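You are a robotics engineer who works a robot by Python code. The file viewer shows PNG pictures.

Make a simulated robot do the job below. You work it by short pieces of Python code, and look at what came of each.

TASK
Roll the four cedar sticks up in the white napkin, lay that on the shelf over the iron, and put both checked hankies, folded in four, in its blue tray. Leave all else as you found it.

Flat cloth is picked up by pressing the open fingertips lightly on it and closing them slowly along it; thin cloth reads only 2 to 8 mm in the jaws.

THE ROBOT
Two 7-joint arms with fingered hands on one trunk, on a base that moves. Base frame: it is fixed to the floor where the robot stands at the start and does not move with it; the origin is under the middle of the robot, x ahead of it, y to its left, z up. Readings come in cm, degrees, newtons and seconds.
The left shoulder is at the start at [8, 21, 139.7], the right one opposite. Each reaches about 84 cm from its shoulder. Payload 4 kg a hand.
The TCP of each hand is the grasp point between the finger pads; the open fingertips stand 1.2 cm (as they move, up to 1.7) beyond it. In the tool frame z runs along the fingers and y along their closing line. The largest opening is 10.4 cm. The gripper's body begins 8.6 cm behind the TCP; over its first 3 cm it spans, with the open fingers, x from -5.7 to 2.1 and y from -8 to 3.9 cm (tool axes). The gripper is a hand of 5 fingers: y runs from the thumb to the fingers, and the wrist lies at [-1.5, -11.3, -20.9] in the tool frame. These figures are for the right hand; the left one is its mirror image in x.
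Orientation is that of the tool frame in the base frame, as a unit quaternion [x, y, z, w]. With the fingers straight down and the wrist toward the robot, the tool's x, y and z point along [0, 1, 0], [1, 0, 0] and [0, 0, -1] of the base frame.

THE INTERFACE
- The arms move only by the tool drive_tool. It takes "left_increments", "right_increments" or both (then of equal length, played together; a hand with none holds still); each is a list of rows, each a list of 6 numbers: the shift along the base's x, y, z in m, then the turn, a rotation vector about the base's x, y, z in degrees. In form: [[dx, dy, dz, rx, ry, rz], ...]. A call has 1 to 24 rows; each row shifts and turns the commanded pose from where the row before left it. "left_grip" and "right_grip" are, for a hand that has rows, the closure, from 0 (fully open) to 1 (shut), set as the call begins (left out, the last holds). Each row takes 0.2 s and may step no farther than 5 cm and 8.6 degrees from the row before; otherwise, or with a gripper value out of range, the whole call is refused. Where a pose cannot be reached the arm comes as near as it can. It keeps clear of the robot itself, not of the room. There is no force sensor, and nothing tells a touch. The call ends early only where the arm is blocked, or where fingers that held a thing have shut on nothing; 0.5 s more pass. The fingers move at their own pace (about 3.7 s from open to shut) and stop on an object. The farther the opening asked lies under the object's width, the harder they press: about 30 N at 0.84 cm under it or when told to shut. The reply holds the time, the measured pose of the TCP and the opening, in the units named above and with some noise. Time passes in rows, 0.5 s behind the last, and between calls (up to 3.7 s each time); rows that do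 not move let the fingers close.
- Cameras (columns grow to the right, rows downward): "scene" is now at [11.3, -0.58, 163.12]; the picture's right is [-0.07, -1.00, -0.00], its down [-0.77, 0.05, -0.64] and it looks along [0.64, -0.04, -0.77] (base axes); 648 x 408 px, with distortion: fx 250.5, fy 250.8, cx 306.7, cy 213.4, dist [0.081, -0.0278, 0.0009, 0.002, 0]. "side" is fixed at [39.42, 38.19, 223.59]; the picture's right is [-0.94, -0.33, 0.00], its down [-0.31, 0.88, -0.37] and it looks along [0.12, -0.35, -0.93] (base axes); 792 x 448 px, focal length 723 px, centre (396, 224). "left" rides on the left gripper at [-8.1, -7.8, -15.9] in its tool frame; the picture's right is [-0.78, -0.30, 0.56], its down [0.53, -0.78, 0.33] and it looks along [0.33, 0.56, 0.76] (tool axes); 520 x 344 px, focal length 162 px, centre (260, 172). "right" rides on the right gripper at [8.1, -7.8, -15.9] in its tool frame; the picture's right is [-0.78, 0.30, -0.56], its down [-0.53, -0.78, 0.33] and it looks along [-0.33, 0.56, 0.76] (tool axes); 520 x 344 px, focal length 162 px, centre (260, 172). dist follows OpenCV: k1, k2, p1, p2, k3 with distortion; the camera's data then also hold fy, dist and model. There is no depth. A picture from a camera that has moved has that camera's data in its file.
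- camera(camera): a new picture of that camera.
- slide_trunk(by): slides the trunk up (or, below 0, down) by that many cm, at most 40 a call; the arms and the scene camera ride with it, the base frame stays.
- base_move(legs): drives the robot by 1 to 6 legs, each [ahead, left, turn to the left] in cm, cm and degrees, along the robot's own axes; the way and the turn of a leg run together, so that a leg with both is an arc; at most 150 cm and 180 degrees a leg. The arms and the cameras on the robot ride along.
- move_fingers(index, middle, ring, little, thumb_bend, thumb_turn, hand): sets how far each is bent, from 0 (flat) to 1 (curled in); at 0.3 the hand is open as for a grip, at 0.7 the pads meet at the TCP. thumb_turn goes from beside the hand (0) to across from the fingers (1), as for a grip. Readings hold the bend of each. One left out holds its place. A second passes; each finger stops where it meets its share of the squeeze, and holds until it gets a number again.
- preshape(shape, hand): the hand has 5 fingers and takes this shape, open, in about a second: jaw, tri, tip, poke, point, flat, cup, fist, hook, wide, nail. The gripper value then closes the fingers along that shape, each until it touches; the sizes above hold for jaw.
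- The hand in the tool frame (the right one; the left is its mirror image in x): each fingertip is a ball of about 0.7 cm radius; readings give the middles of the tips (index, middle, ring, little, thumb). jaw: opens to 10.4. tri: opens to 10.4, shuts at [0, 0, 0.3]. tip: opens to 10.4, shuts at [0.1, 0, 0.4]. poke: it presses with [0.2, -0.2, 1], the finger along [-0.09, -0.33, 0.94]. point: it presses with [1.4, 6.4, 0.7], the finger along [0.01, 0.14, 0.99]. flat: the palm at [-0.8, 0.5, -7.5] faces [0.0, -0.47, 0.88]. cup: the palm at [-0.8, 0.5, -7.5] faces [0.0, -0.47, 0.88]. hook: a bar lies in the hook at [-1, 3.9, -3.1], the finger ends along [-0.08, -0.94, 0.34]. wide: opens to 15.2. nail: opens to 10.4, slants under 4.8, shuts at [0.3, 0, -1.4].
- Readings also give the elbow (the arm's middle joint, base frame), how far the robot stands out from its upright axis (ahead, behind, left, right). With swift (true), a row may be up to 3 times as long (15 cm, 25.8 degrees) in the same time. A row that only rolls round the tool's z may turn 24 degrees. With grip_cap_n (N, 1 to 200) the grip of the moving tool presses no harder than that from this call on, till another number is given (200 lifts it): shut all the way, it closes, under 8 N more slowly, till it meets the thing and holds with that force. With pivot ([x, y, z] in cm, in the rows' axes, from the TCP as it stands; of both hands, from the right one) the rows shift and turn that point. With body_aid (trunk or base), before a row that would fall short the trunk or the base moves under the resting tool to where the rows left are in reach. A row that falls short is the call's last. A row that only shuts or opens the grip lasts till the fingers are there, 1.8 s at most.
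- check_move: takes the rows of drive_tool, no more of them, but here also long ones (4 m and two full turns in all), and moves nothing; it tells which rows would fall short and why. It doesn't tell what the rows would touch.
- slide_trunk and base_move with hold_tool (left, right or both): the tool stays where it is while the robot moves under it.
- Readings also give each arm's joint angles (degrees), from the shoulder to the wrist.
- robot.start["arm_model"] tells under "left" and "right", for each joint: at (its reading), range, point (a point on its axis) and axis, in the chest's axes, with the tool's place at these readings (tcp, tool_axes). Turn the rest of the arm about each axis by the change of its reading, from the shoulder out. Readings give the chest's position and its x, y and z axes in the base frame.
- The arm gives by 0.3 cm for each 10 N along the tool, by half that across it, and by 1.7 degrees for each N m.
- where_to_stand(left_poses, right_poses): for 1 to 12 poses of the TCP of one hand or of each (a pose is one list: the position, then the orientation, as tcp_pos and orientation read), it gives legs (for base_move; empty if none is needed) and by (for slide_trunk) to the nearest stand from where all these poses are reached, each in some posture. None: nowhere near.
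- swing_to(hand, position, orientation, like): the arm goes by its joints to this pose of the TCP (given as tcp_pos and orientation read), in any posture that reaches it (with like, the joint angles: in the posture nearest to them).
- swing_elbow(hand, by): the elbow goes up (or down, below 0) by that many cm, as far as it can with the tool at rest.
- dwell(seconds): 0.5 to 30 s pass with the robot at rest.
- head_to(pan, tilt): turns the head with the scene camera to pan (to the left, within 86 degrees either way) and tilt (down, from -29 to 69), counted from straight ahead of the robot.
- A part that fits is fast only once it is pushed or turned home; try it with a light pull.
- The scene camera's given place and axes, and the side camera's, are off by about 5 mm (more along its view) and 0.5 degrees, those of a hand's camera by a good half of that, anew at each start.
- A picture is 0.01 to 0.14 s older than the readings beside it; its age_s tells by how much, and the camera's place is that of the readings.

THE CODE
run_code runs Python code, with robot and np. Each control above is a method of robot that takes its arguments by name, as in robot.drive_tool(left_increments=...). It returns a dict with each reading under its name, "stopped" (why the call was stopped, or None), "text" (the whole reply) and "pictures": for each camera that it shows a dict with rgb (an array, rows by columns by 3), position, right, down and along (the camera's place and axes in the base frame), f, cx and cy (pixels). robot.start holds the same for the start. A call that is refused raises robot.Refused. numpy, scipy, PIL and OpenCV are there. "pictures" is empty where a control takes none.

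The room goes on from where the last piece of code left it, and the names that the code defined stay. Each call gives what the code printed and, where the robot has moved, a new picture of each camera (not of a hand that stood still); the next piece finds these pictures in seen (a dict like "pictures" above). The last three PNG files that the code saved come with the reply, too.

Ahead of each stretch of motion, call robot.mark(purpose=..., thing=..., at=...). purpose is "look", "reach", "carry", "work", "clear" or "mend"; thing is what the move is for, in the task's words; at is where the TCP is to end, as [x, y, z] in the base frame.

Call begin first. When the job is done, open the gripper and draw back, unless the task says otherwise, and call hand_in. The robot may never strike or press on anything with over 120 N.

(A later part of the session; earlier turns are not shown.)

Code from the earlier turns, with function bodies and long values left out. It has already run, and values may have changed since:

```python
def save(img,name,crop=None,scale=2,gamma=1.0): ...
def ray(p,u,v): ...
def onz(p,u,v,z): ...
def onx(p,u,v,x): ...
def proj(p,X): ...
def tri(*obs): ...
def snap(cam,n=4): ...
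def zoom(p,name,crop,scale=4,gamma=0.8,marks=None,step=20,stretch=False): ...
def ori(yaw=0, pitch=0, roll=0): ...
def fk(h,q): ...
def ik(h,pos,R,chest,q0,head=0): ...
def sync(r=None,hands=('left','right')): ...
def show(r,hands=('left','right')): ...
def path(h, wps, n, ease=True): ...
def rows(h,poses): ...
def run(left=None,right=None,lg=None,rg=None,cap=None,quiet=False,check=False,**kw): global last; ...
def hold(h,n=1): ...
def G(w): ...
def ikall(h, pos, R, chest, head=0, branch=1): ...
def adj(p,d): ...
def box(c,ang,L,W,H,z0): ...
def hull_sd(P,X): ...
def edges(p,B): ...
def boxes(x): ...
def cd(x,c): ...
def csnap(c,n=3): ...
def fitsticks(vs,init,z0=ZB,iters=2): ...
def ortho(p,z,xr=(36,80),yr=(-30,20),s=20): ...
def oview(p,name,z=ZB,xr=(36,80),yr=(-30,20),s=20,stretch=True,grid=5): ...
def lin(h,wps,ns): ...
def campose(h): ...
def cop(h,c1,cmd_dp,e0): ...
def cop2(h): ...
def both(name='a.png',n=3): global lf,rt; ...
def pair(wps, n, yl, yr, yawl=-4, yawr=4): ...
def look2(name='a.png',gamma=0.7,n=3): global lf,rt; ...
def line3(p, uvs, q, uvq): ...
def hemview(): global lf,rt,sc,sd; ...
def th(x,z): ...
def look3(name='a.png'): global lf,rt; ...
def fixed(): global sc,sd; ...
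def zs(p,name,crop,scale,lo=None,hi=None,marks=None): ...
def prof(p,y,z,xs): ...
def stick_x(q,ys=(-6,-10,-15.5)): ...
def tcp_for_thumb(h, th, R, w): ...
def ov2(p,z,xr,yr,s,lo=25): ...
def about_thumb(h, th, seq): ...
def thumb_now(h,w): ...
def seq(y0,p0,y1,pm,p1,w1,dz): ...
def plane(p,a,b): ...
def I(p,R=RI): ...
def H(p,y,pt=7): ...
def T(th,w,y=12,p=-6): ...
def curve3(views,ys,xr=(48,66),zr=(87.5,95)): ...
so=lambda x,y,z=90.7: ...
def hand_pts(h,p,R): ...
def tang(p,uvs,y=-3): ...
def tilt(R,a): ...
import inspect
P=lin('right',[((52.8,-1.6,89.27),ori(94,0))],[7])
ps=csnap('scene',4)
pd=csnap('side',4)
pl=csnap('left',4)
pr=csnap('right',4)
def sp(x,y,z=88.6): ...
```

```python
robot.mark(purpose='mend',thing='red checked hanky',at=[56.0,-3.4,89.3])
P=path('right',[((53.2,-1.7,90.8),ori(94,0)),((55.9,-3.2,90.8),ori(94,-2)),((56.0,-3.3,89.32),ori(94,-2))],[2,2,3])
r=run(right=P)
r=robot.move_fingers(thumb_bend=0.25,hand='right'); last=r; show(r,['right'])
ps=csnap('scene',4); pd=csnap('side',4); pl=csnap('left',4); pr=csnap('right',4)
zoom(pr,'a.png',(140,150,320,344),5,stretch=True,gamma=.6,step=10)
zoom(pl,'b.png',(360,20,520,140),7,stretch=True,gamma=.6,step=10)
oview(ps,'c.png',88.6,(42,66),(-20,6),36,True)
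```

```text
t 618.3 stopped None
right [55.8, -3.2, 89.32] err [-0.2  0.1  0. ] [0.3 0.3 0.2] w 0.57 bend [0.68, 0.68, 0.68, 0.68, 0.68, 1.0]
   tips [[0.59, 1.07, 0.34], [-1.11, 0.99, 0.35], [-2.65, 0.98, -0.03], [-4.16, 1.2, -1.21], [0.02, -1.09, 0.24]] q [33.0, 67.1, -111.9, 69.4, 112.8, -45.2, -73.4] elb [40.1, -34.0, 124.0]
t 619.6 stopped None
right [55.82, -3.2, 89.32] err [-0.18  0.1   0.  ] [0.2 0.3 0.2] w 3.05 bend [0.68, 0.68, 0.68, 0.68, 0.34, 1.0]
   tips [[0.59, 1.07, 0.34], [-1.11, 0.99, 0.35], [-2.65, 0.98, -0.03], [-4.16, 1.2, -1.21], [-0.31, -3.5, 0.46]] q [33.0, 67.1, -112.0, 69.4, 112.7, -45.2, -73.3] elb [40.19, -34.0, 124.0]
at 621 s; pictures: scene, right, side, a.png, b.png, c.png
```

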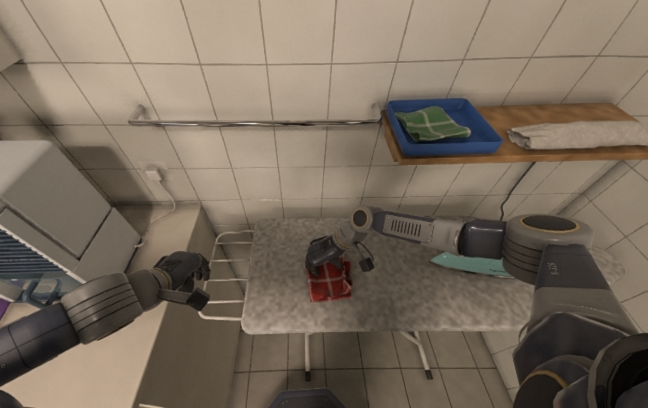

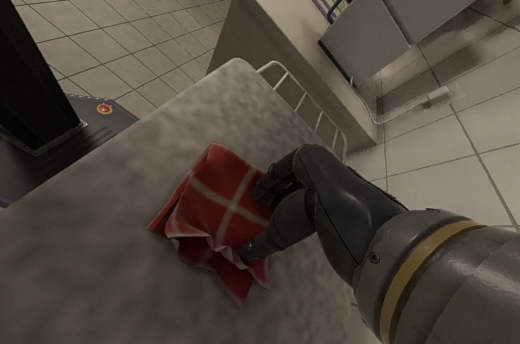

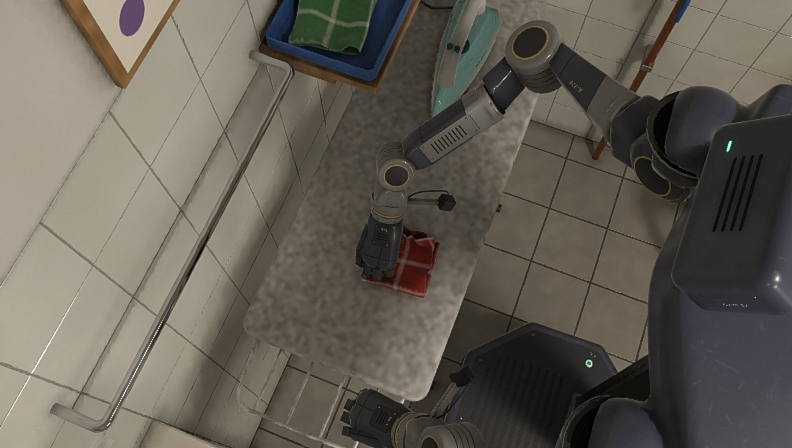

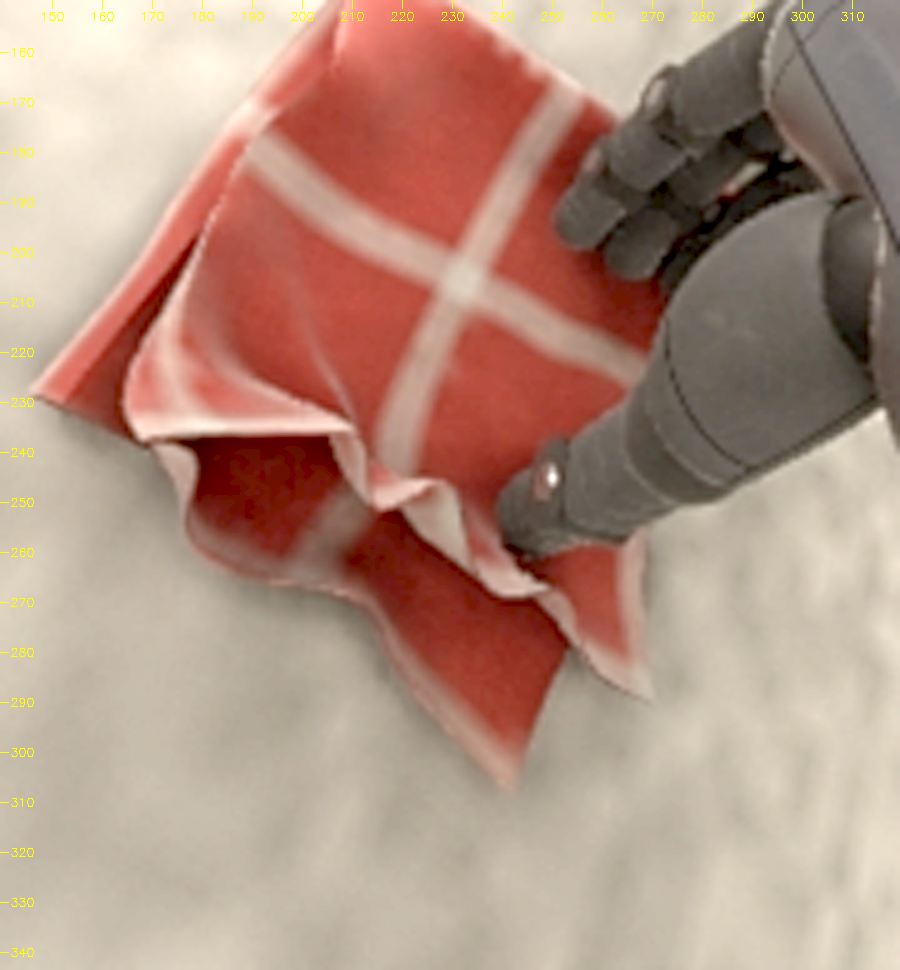

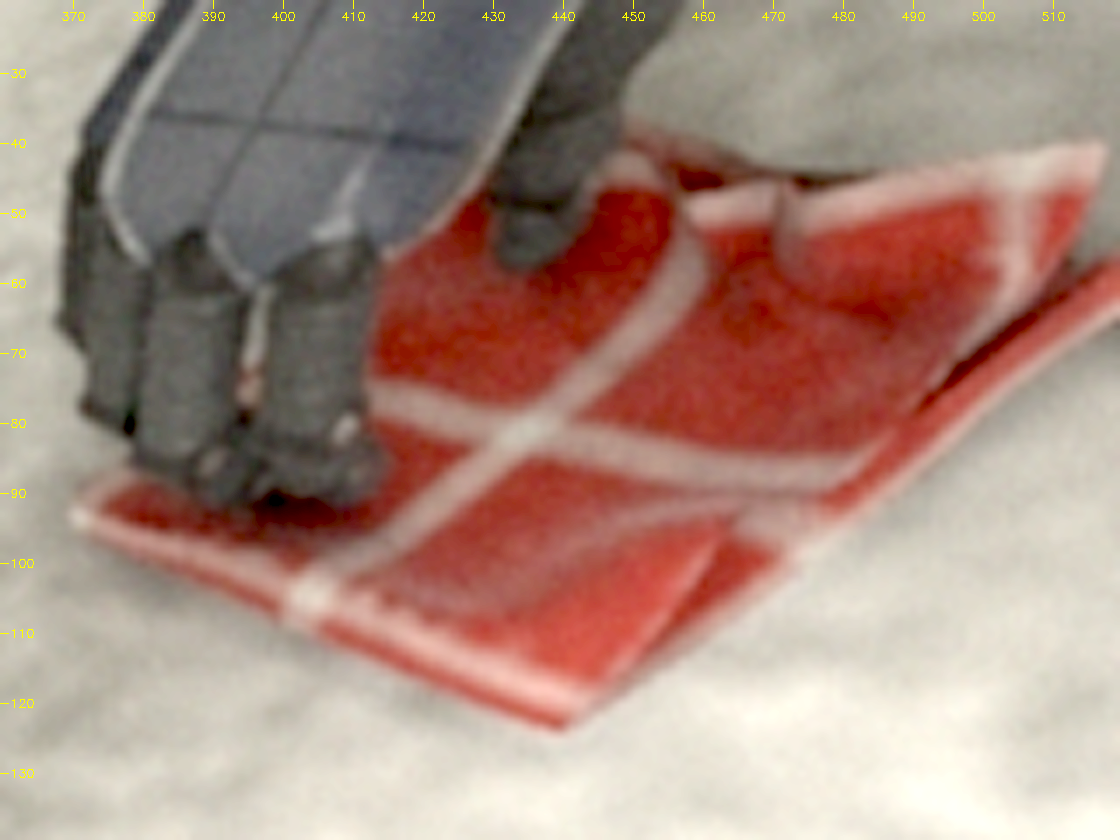

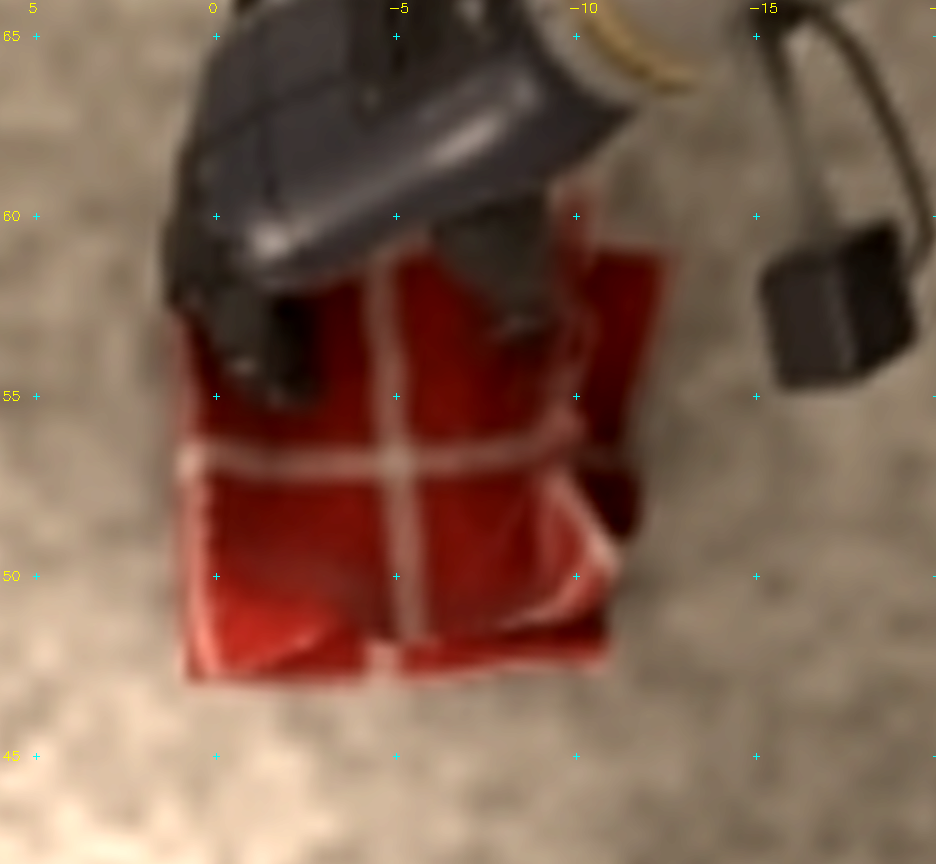

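```python
print('hump',tri((pr,209,236),(pl,471,46)))
print('near corner',tri((pr,168,237),(pl,516,41),sp(50.7,-11)))
print('midline top',tri((pr,215,245),(pl,458,49)))
print('far corner',tri((pr,270,289),sp(61,-10.2)))
print('thumb',onz(pl,435,55,88.9))
zoom(pd,'a.png',(355,220,450,305),11,stretch=True,gamma=.7,step=10)
R=ori(94,-15)
P=path('right',[((55.0,-4.8,91.6),ori(94,-10)),((52.6,-8.5,91.6),R),((52.6,-10.1,89.4),R)],[2,3,3])
c=run(right=P,check=True)
```

```text
hump (array([52.56, -9.21, 90.84]), [0.28, 0.28])
near corner (array([ 49.48, -10.63,  91.03]), [0.1, 0.2, 0.21])
midline top (array([53.93, -9.43, 89.77]), [0.46, 0.46])
far corner (array([ 61.26, -10.4 ,  88.7 ]), [0.33, 0.33])
thumb [56.82987835 -8.5721248  88.9       ]
right rows 8 max step 1.74 4.0
every row is in reach
right fingertips at the last pose, as now bent (base frame): [[51.8, -9.2, 88.7], [53.5, -9.1, 88.7], [55.1, -8.9, 89.1], [56.5, -8.3, 90.2], [53.5, -15.2, 90.5]]
at 621 s; pictures: scene, side, a.png
```

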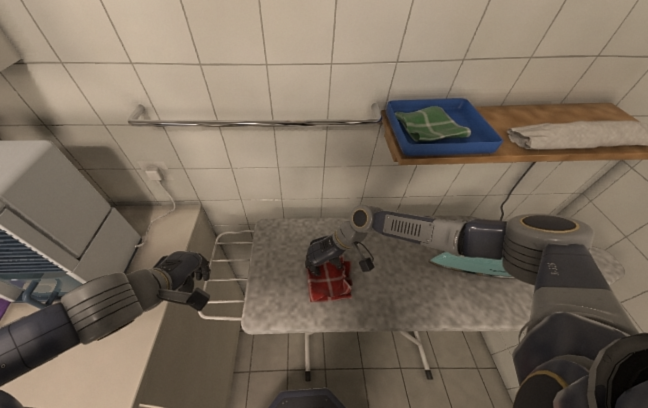

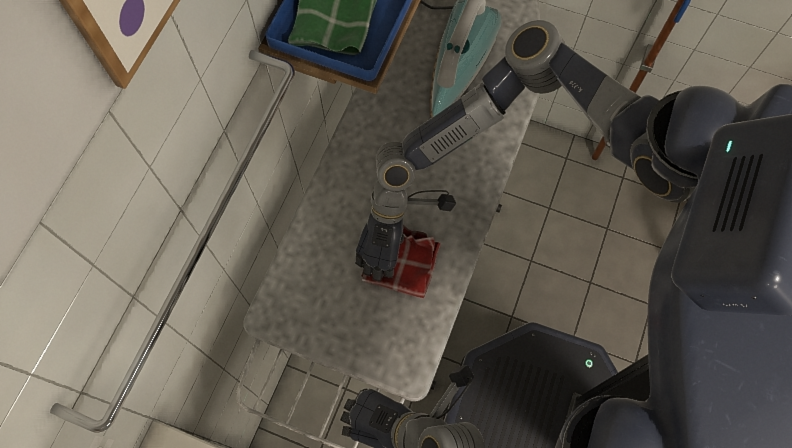

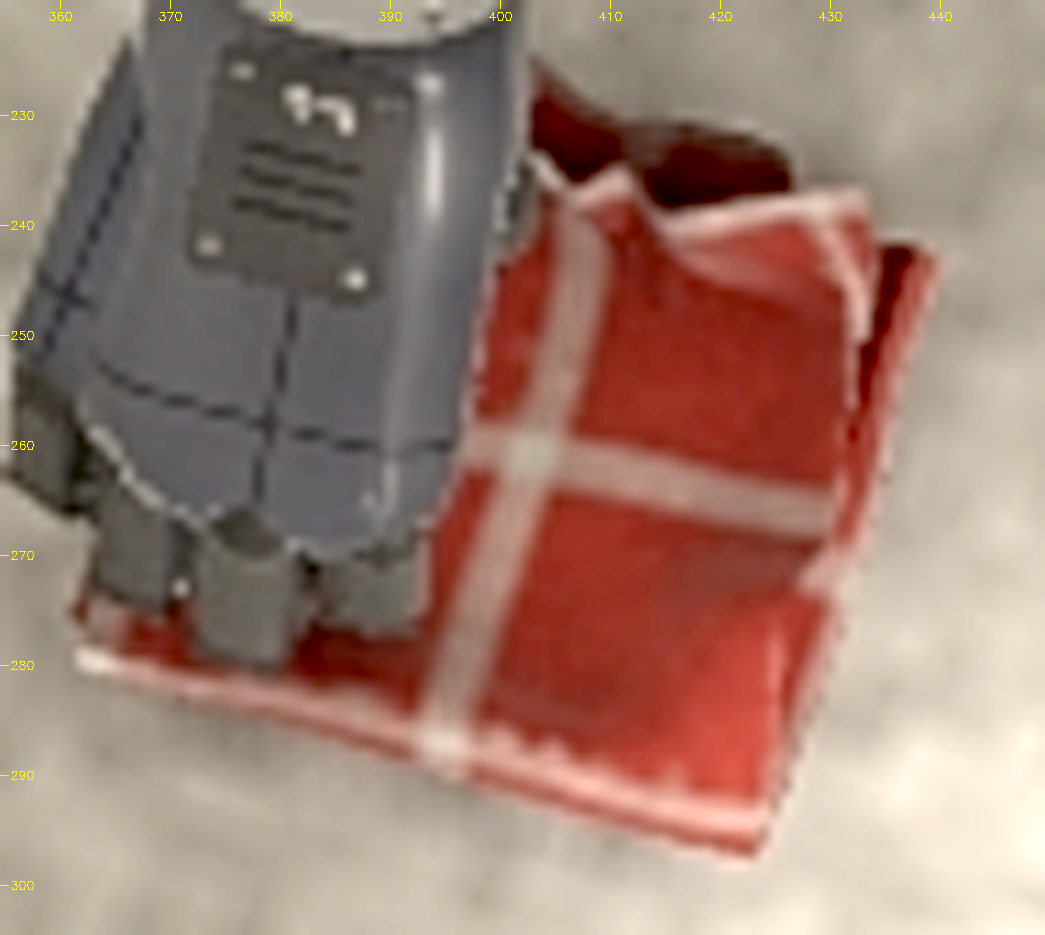

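```python
robot.mark(purpose='mend',thing='red checked hanky',at=[52.4,-10.5,89.6])
R=ori(94,-15)
P=path('right',[((55.3,-4.4,91.4),ori(94,-9)),((52.5,-8.2,91.2),R),((52.4,-9.8,90.3),R),((52.4,-10.5,89.6),R)],[2,3,2,2])
P+= [P[-1]]*2
c=run(right=P,check=True)
if 'every row' in c['text']:
    r=run(right=P)
    robot.mark(purpose='reach',thing='red checked hanky',at=[53.6,0.0,93.5])
    P=path('right',[((52.4,-10.3,92.0),R),((53.0,-5.5,94.3),ori(94,-9)),((53.6,0.0,93.5),ori(94,-3))],[2,3,3])
    r=run(right=P,rg=G(3.3),cap=10)
ps=csnap('scene',4); pd=csnap('side',4); pl=csnap('left',4); pr=csnap('right',4)
zoom(pr,'a.png',(140,150,320,344),5,stretch=True,gamma=.6,step=10)
zoom(pl,'b.png',(360,20,520,140),7,stretch=True,gamma=.6,step=10)
oview(ps,'c.png',88.6,(42,66),(-20,6),36,True)
```

```text
right rows 11 max step 1.89 3.5
every row is in reach
right fingertips at the last pose, as now bent (base frame): [[51.6, -9.6, 88.9], [53.3, -9.5, 88.9], [54.8, -9.3, 89.3], [56.3, -8.7, 90.4], [53.3, -15.6, 90.7]]
t 622.9 stopped None
right [52.21, -10.37, 89.58] err [-0.19  0.13 -0.02] [0.4 0.4 0.3] w 5.91 bend [0.68, 0.68, 0.68, 0.68, 0.28, 1.0]
   tips [[0.59, 1.07, 0.34], [-1.11, 0.99, 0.35], [-2.65, 0.98, -0.03], [-4.16, 1.2, -1.21], [-0.86, -6.26, 0.01]] q [38.4, 76.5, -122.8, 82.4, 101.9, -42.1, -58.4] elb [39.7, -36.9, 129.0]
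t 625.1 stopped None
right [53.4, 0.07, 93.49] err [-0.2   0.07 -0.01] [0.  0.2 0.4] w 3.35 bend [0.58, 0.57, 0.57, 0.57, 0.57, 1.0]
   tips [[0.61, 2.34, 0.36], [-1.07, 2.35, 0.42], [-2.71, 2.38, -0.04], [-4.12, 2.57, -1.25], [0.02, -2.46, 0.33]] q [30.8, 74.4, -114.1, 80.6, 109.2, -41.2, -58.6] elb [41.8, -33.7, 127.6]
at 625 s; pictures: scene, right, side, a.png, b.png, c.png
```

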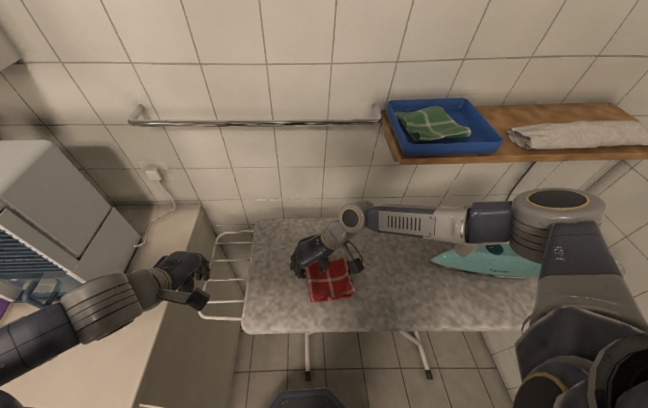

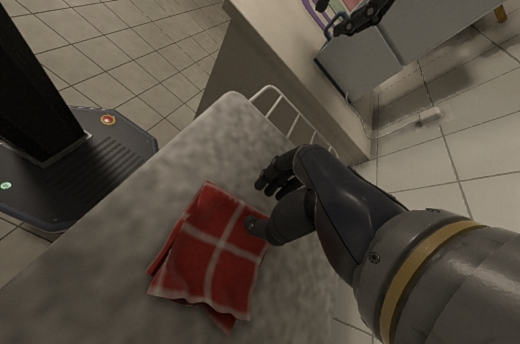

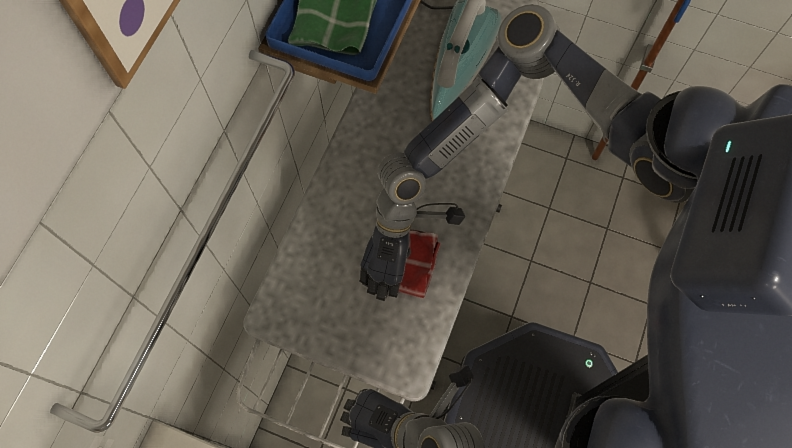

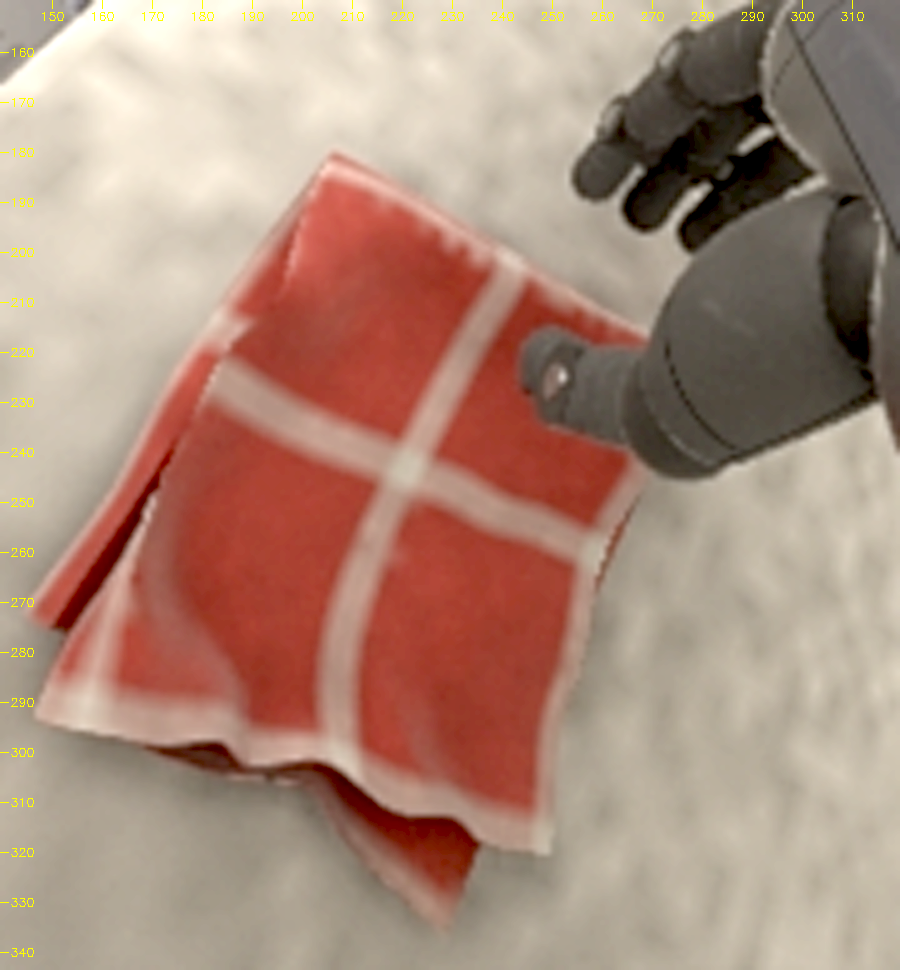

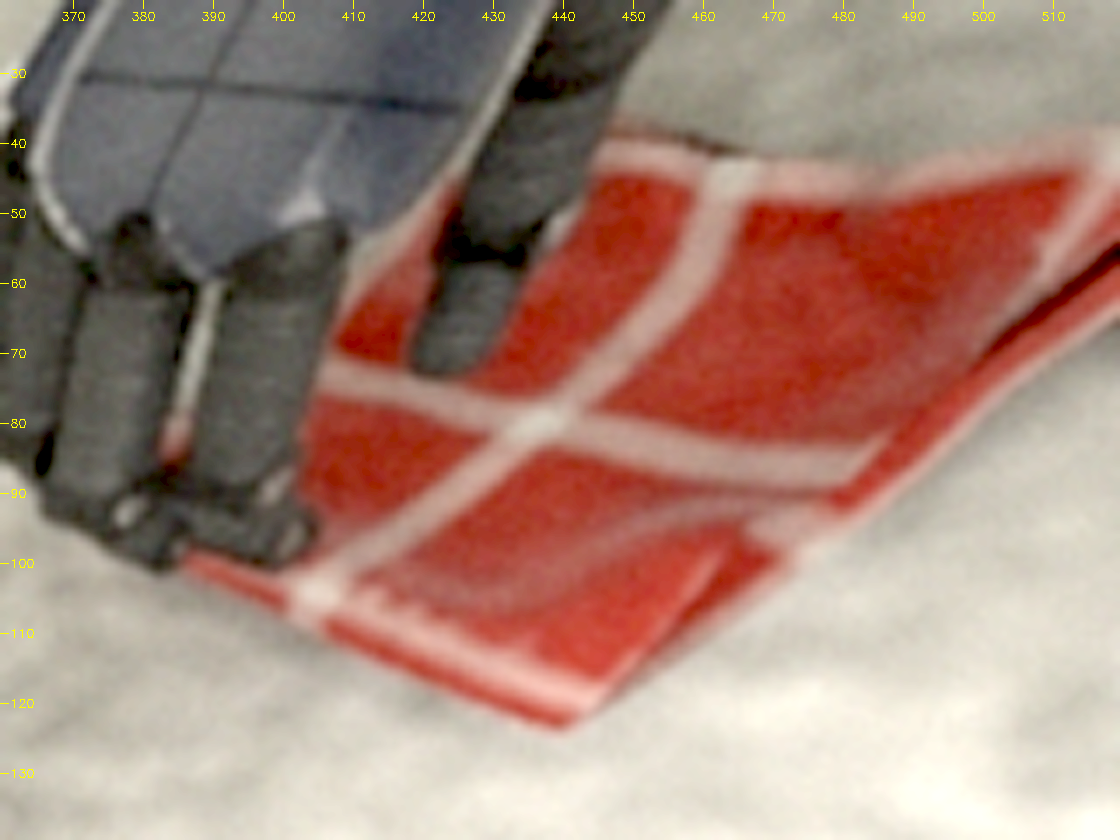

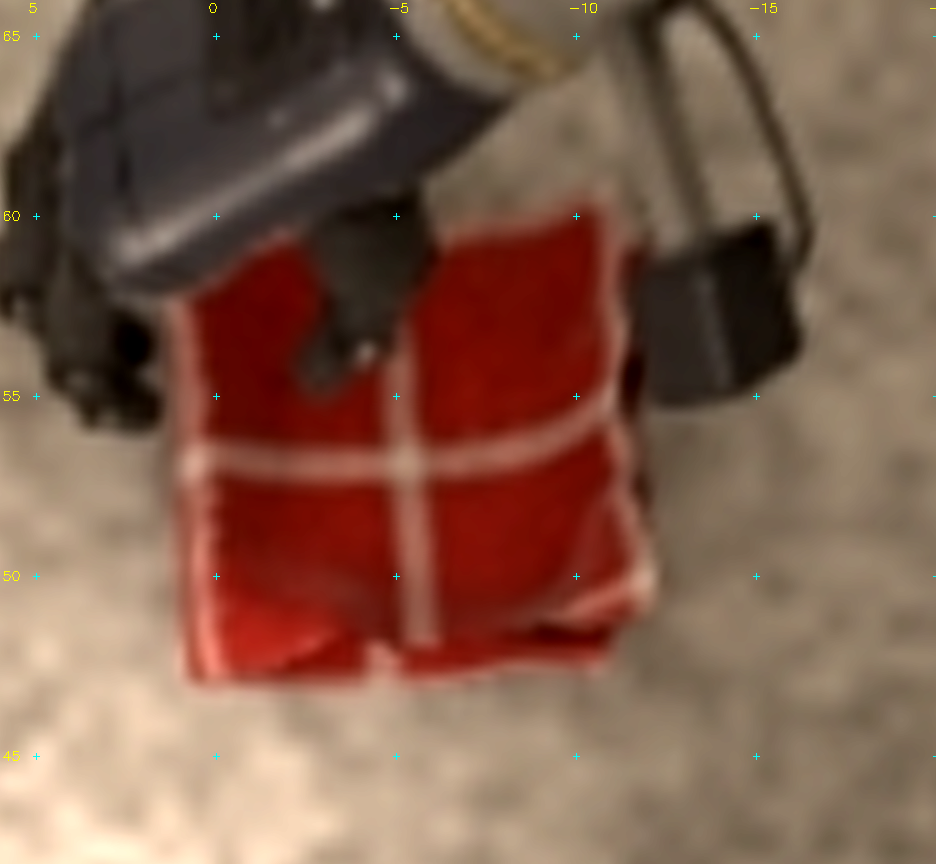

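```python
print(onz(pr,206,180,88.6),onz(pr,243,201,88.6),onz(pr,268,216,88.6),onz(pl,404,109,88.4))
robot.mark(purpose='reach',thing='red checked hanky',at=[53.6,-0.25,89.06])
R=ori(94,-3)
P=path('right',[((53.6,-0.25,90.4),R),((53.6,-0.25,89.06),R)],[3,3])
r=run(right=P)
P=lin('right',[((53.7,-1.75,89.06),R),((53.7,-1.75,89.06),R)],[6,2])
r=run(right=P,rg=1.0,cap=10)
print(r['right_fingertips'])
```

```text
[47.36496706  0.47599071 88.6       ] [53.41189033  0.99467127 88.6       ] [58.22358631  1.29180877 88.6       ] [52.67006796  1.09428247 88.4       ]
t 626.5 stopped None
right [53.38, -0.13, 89.21] err [-0.22  0.12  0.15] [0.1 0.2 0.4] w 3.38 bend [0.58, 0.57, 0.57, 0.57, 0.57, 1.0]
   tips [[0.61, 2.34, 0.36], [-1.07, 2.35, 0.42], [-2.71, 2.38, -0.04], [-4.12, 2.57, -1.25], [0.02, -2.46, 0.33]] q [30.2, 67.9, -114.6, 74.6, 107.6, -40.2, -63.6] elb [41.1, -33.0, 124.4]
t 628.6 stopped None
right [53.55, -1.55, 89.31] err [-0.15  0.2   0.25] [0.2 0.1 0.2] w 0.0 bend [0.68, 0.7, 0.72, 0.72, 0.7, 1.0]
   tips [[0.56, 0.89, 0.53], [-1.13, 0.58, 0.45], [-2.82, -0.02, 0.08], [-4.24, 0.22, -1.2], [-0.14, -0.71, 0.4]] q [32.2, 68.3, -115.1, 74.8, 109.0, -40.8, -66.1] elb [40.6, -33.8, 124.6]
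[[0.56, 0.89, 0.53], [-1.13, 0.58, 0.45], [-2.82, -0.02, 0.08], [-4.24, 0.22, -1.2], [-0.14, -0.71, 0.4]]
at 629 s; pictures: scene, right, side
```

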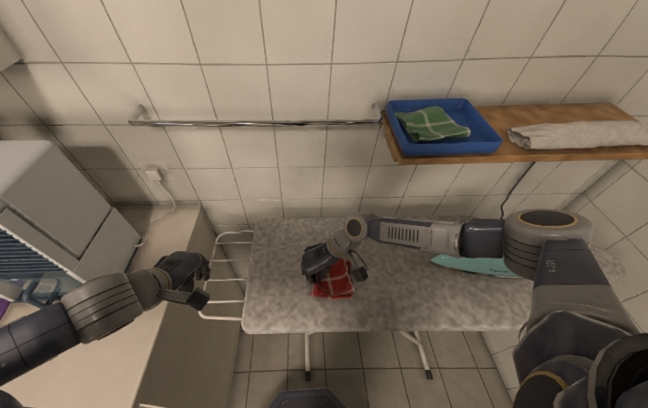

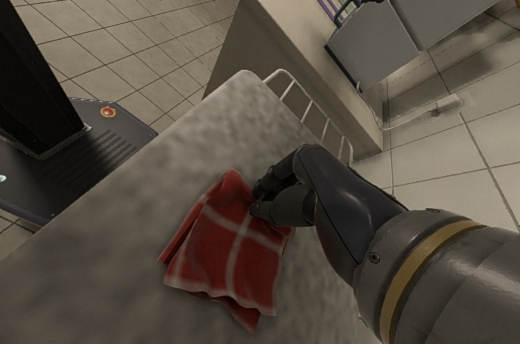

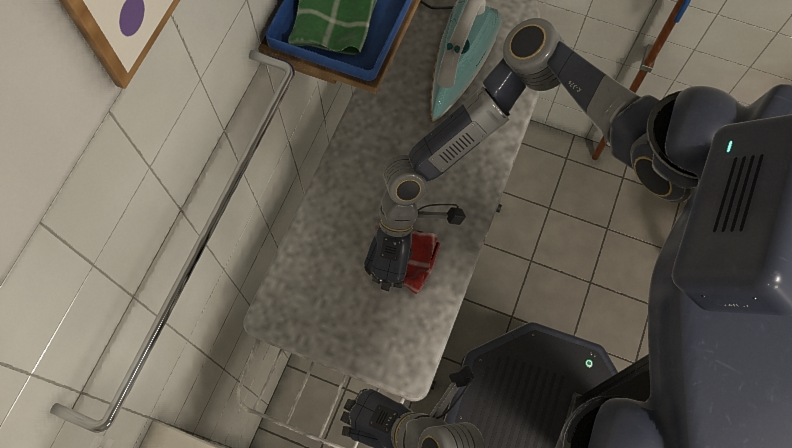

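```python
robot.mark(purpose='carry',thing='red checked hanky',at=[70.5,-29.7,127.5])
P=path('right',[((53.7,-2.2,91.2),ori(94,-3)),((53.8,-4.3,95.0),ori(94,0))],[3,3])
r=run(right=P)
ps=csnap('scene',4); pd=csnap('side',4); pl=csnap('left',4); pr=csnap('right',4)
zoom(pr,'a.png',(140,150,320,344),5,stretch=True,gamma=.6,step=10)
zoom(pl,'b.png',(360,20,520,140),7,stretch=True,gamma=.6,step=10)
zoom(ps,'c.png',(295,230,375,310),12,stretch=True,gamma=.6,step=10)
```

```text
t 630.6 stopped None
right [53.6, -4.22, 95.03] err [-0.2   0.08  0.03] [0.2 0.1 0.4] w 0.0 bend [0.67, 0.69, 0.72, 0.72, 0.7, 1.0]
   tips [[0.56, 0.89, 0.53], [-1.24, 0.6, 0.55], [-2.82, -0.02, 0.08], [-4.24, 0.22, -1.2], [-0.14, -0.73, 0.46]] q [40.4, 73.9, -112.0, 82.6, 113.1, -45.7, -67.9] elb [38.6, -37.5, 127.3]
at 631 s; pictures: scene, right, side, a.png, b.png, c.png
```

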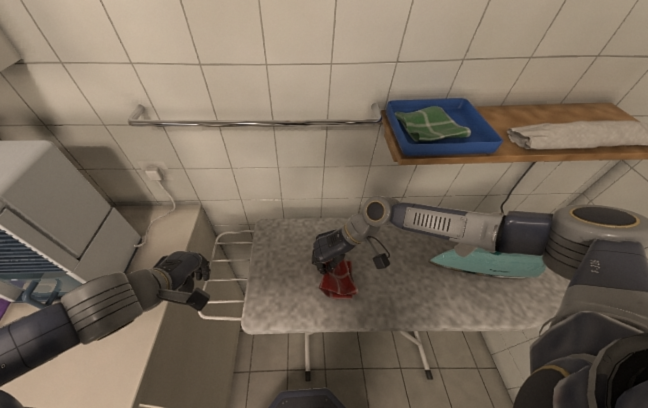

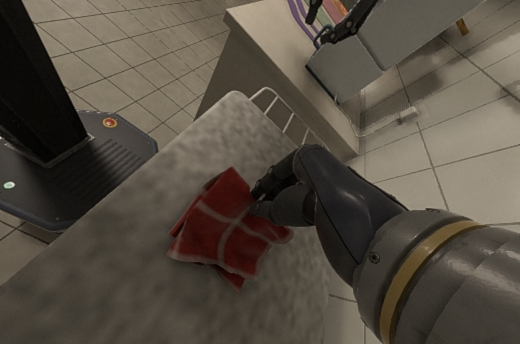

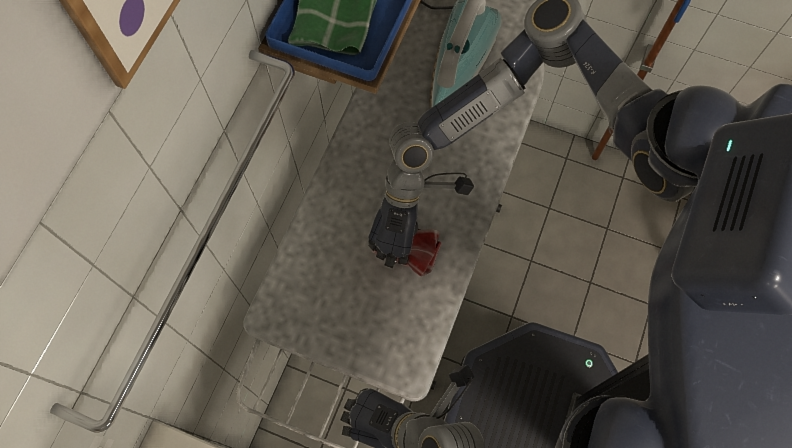

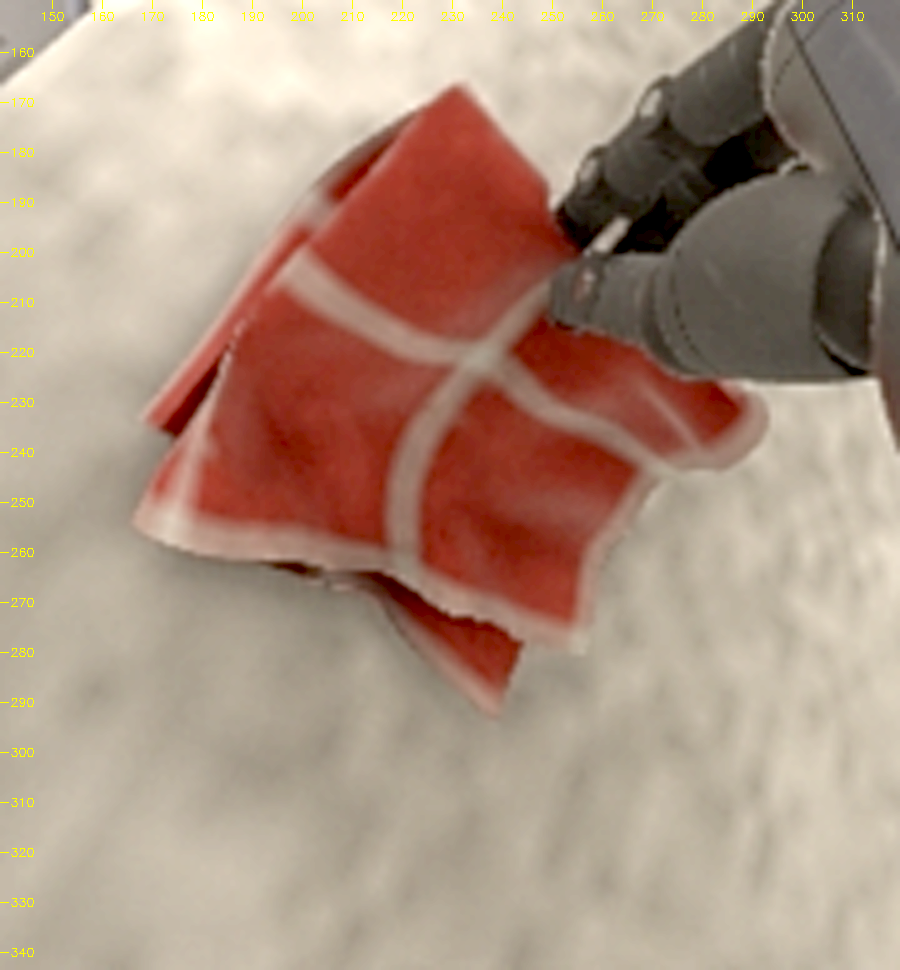

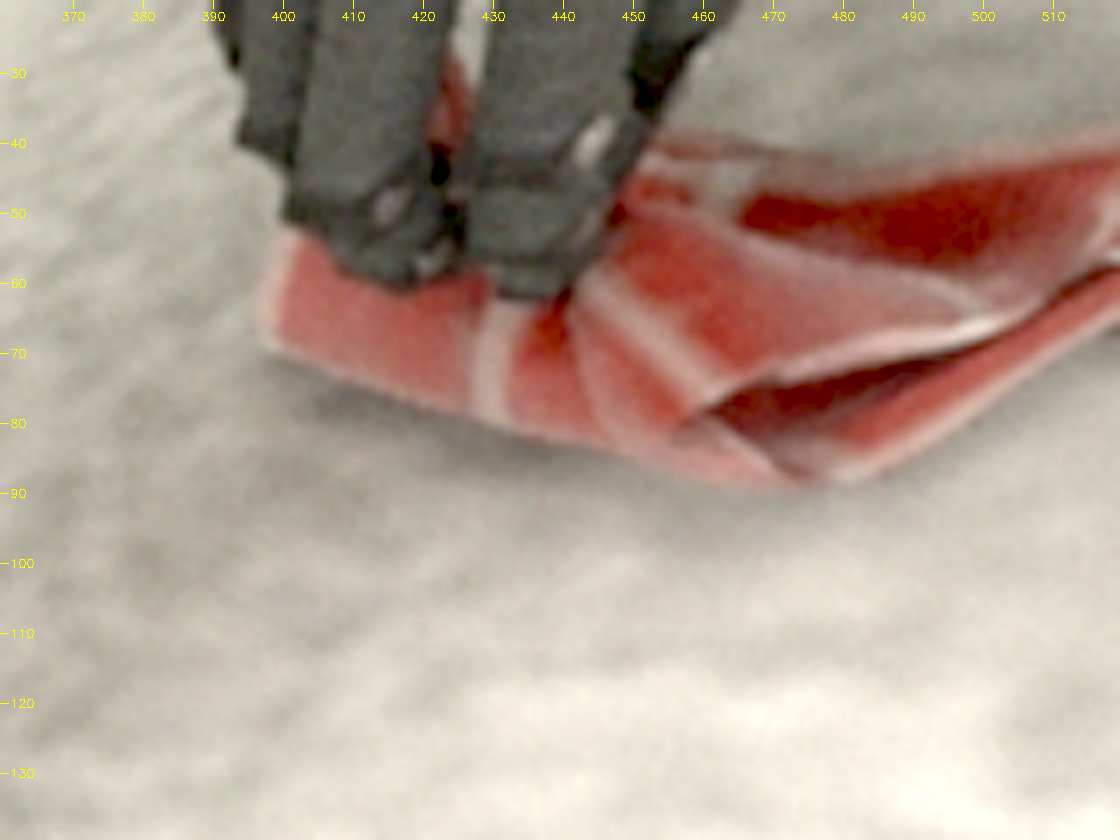

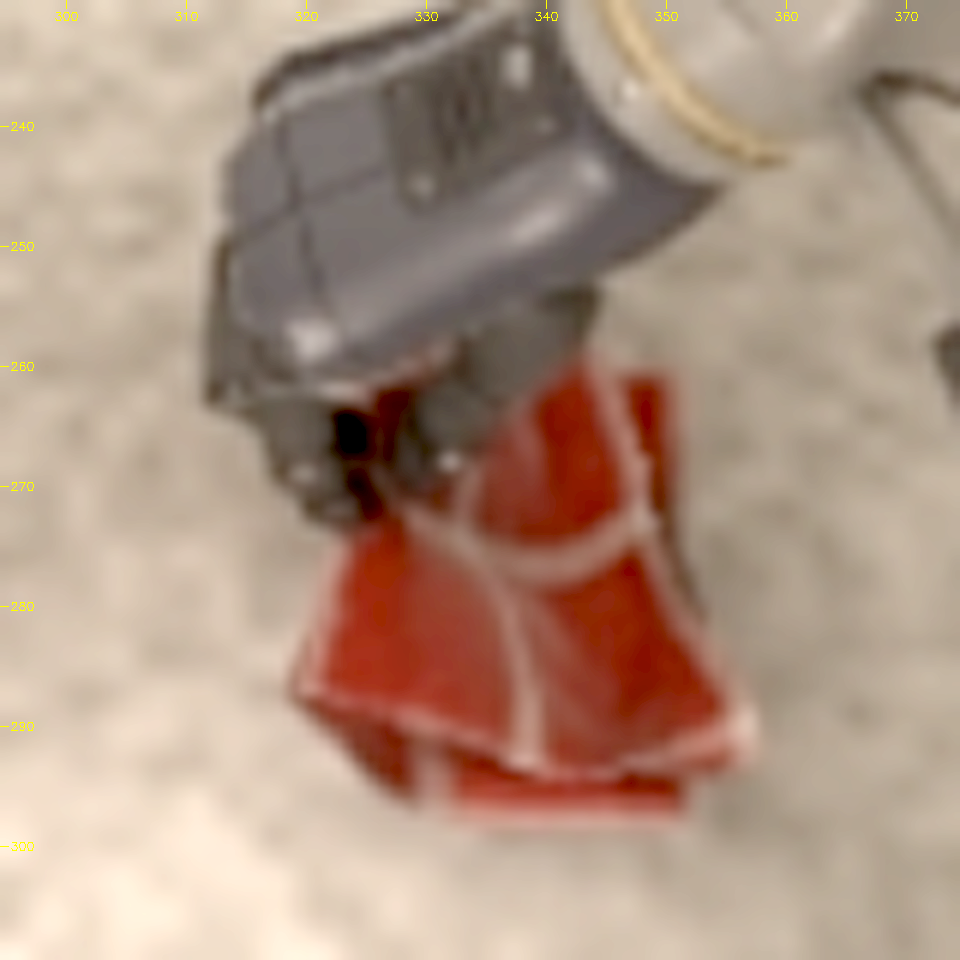

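```python
pd=csnap('side',6); ps=csnap('scene',6)
oview(pd,'a.png',125.3,(60,86),(-44,-16),34,True)
oview(ps,'b.png',125.3,(60,86),(-44,-16),34,True)
zoom(ps,'c.png',(380,90,510,170),8,stretch=True,gamma=.7,step=10)
PC=path('right',[((53.8,-8.5,104),ori(88,3)),((53,-15,121),ori(55,6)),((56,-23,138.5),ori(22,12)),((66,-29,143),ori(4,17)),((77.8,-30.2,140),ori(-2,21))],24)
c=run(right=PC,check=True)
```

```text
right rows 24 max step 4.03 6.29
every row is in reach
right fingertips at the last pose, as now bent (base frame): [[78.7, -29.6, 139.8], [78.4, -31.4, 139.6], [77.6, -32.9, 139.9], [77.3, -34.4, 141.2], [77.1, -30.2, 139.3]]
at 631 s; pictures: scene, side, a.png, b.png, c.png
```

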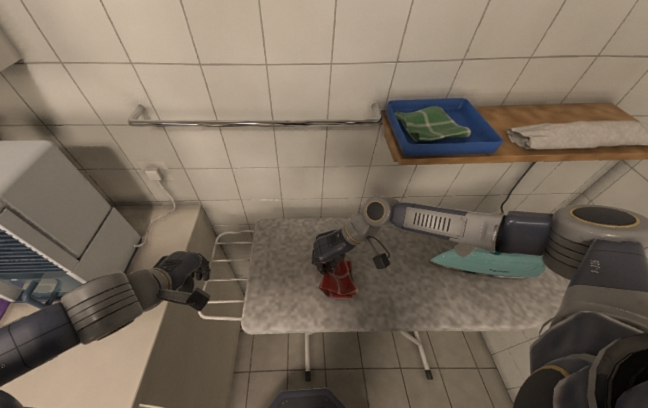

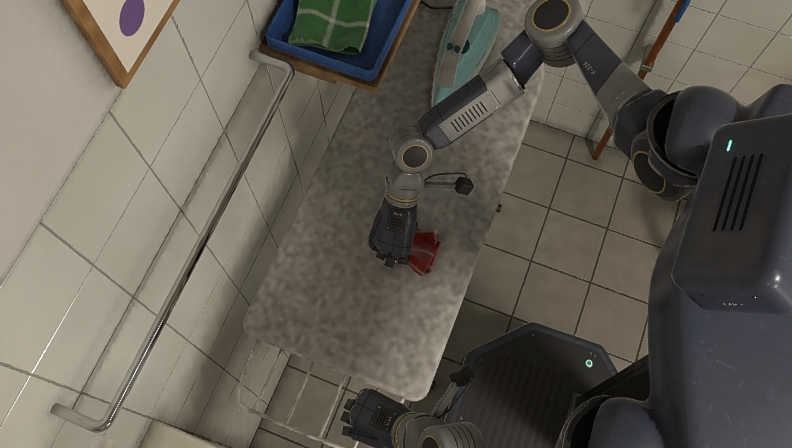

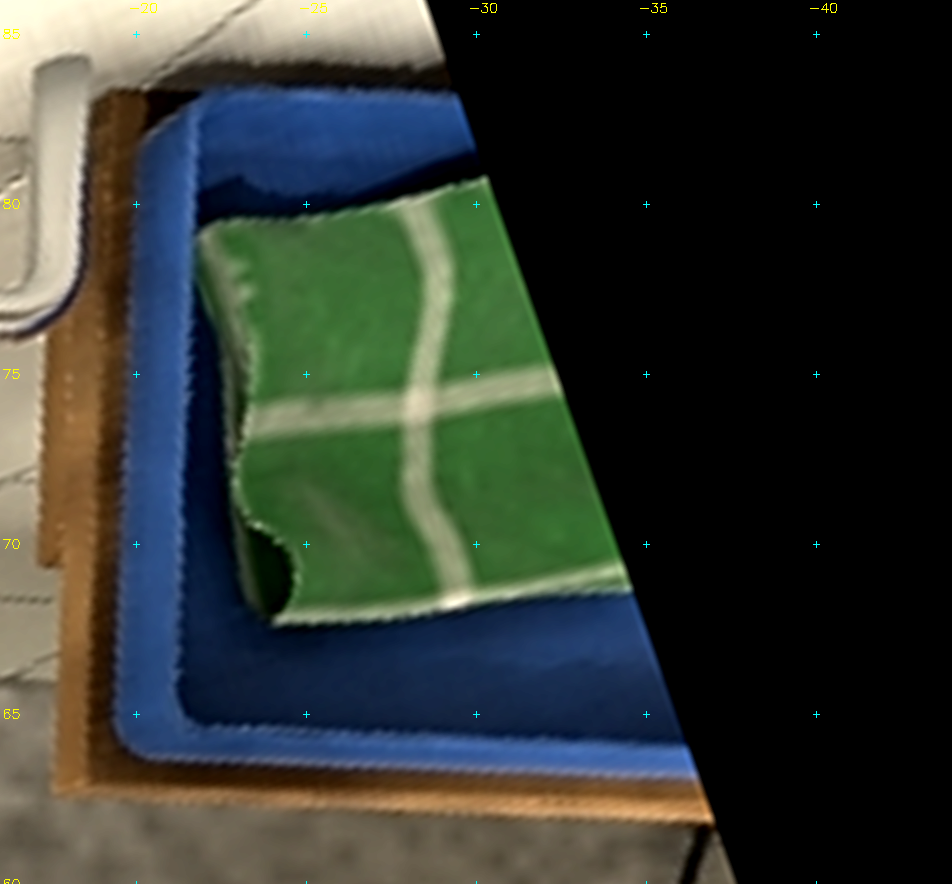

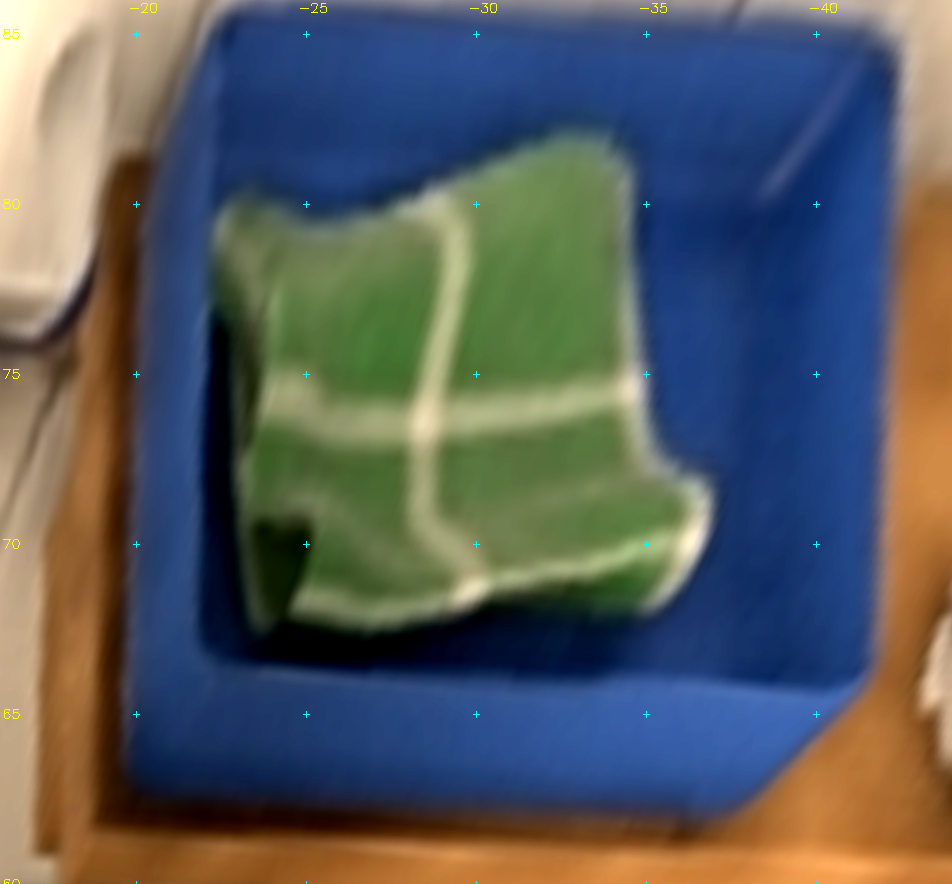

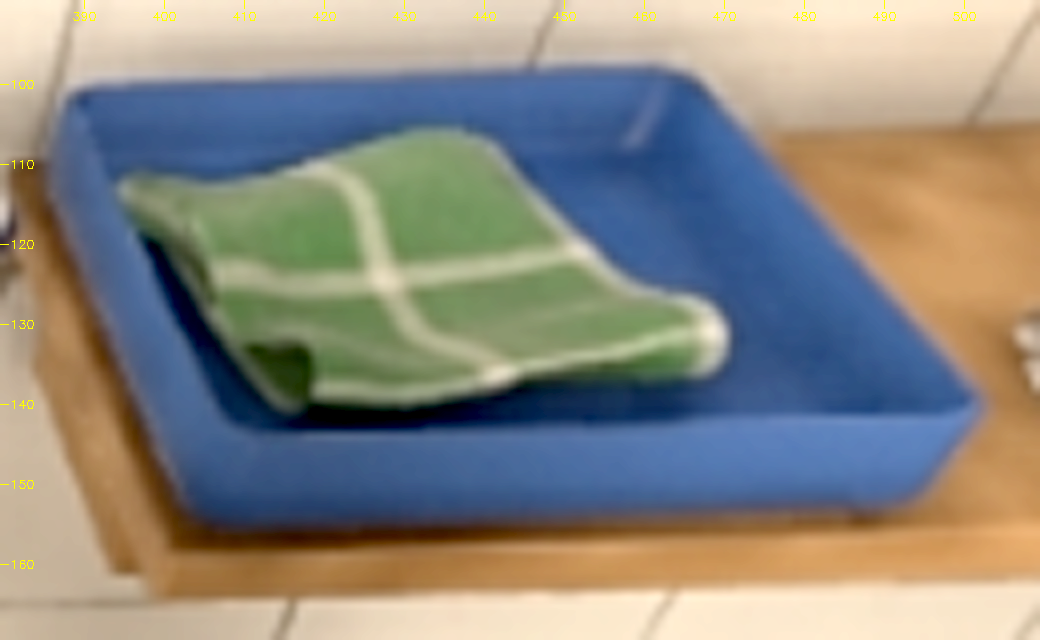

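```python
robot.mark(purpose='carry',thing='red checked hanky',at=[70.4,-30.0,127.4])
r=run(right=PC)
ps=csnap('scene',4); pd=csnap('side',4); pl=csnap('left',4); pr=csnap('right',4)
zoom(pr,'a.png',(130,110,350,330),4,stretch=True,gamma=.6,step=20)
zoom(pd,'b.png',(250,0,420,110),6,stretch=True,gamma=.6,step=10)
zoom(ps,'c.png',(370,30,520,170),7,stretch=True,gamma=.7,step=10)
```

```text
t 636.0 stopped None
right [77.61, -30.15, 139.99] err [-0.19  0.05 -0.01] [-0.2 -0.   0.3] w 0.0 bend [0.67, 0.69, 0.72, 0.72, 0.7, 1.0]
   tips [[0.56, 0.89, 0.53], [-1.24, 0.6, 0.55], [-2.82, -0.02, 0.08], [-4.24, 0.22, -1.2], [-0.14, -0.73, 0.46]] q [46.9, 96.9, -52.8, 65.8, 62.7, -70.8, 16.3] elb [37.0, -40.2, 137.3]
at 638 s; pictures: scene, right, side, a.png, b.png, c.png
```

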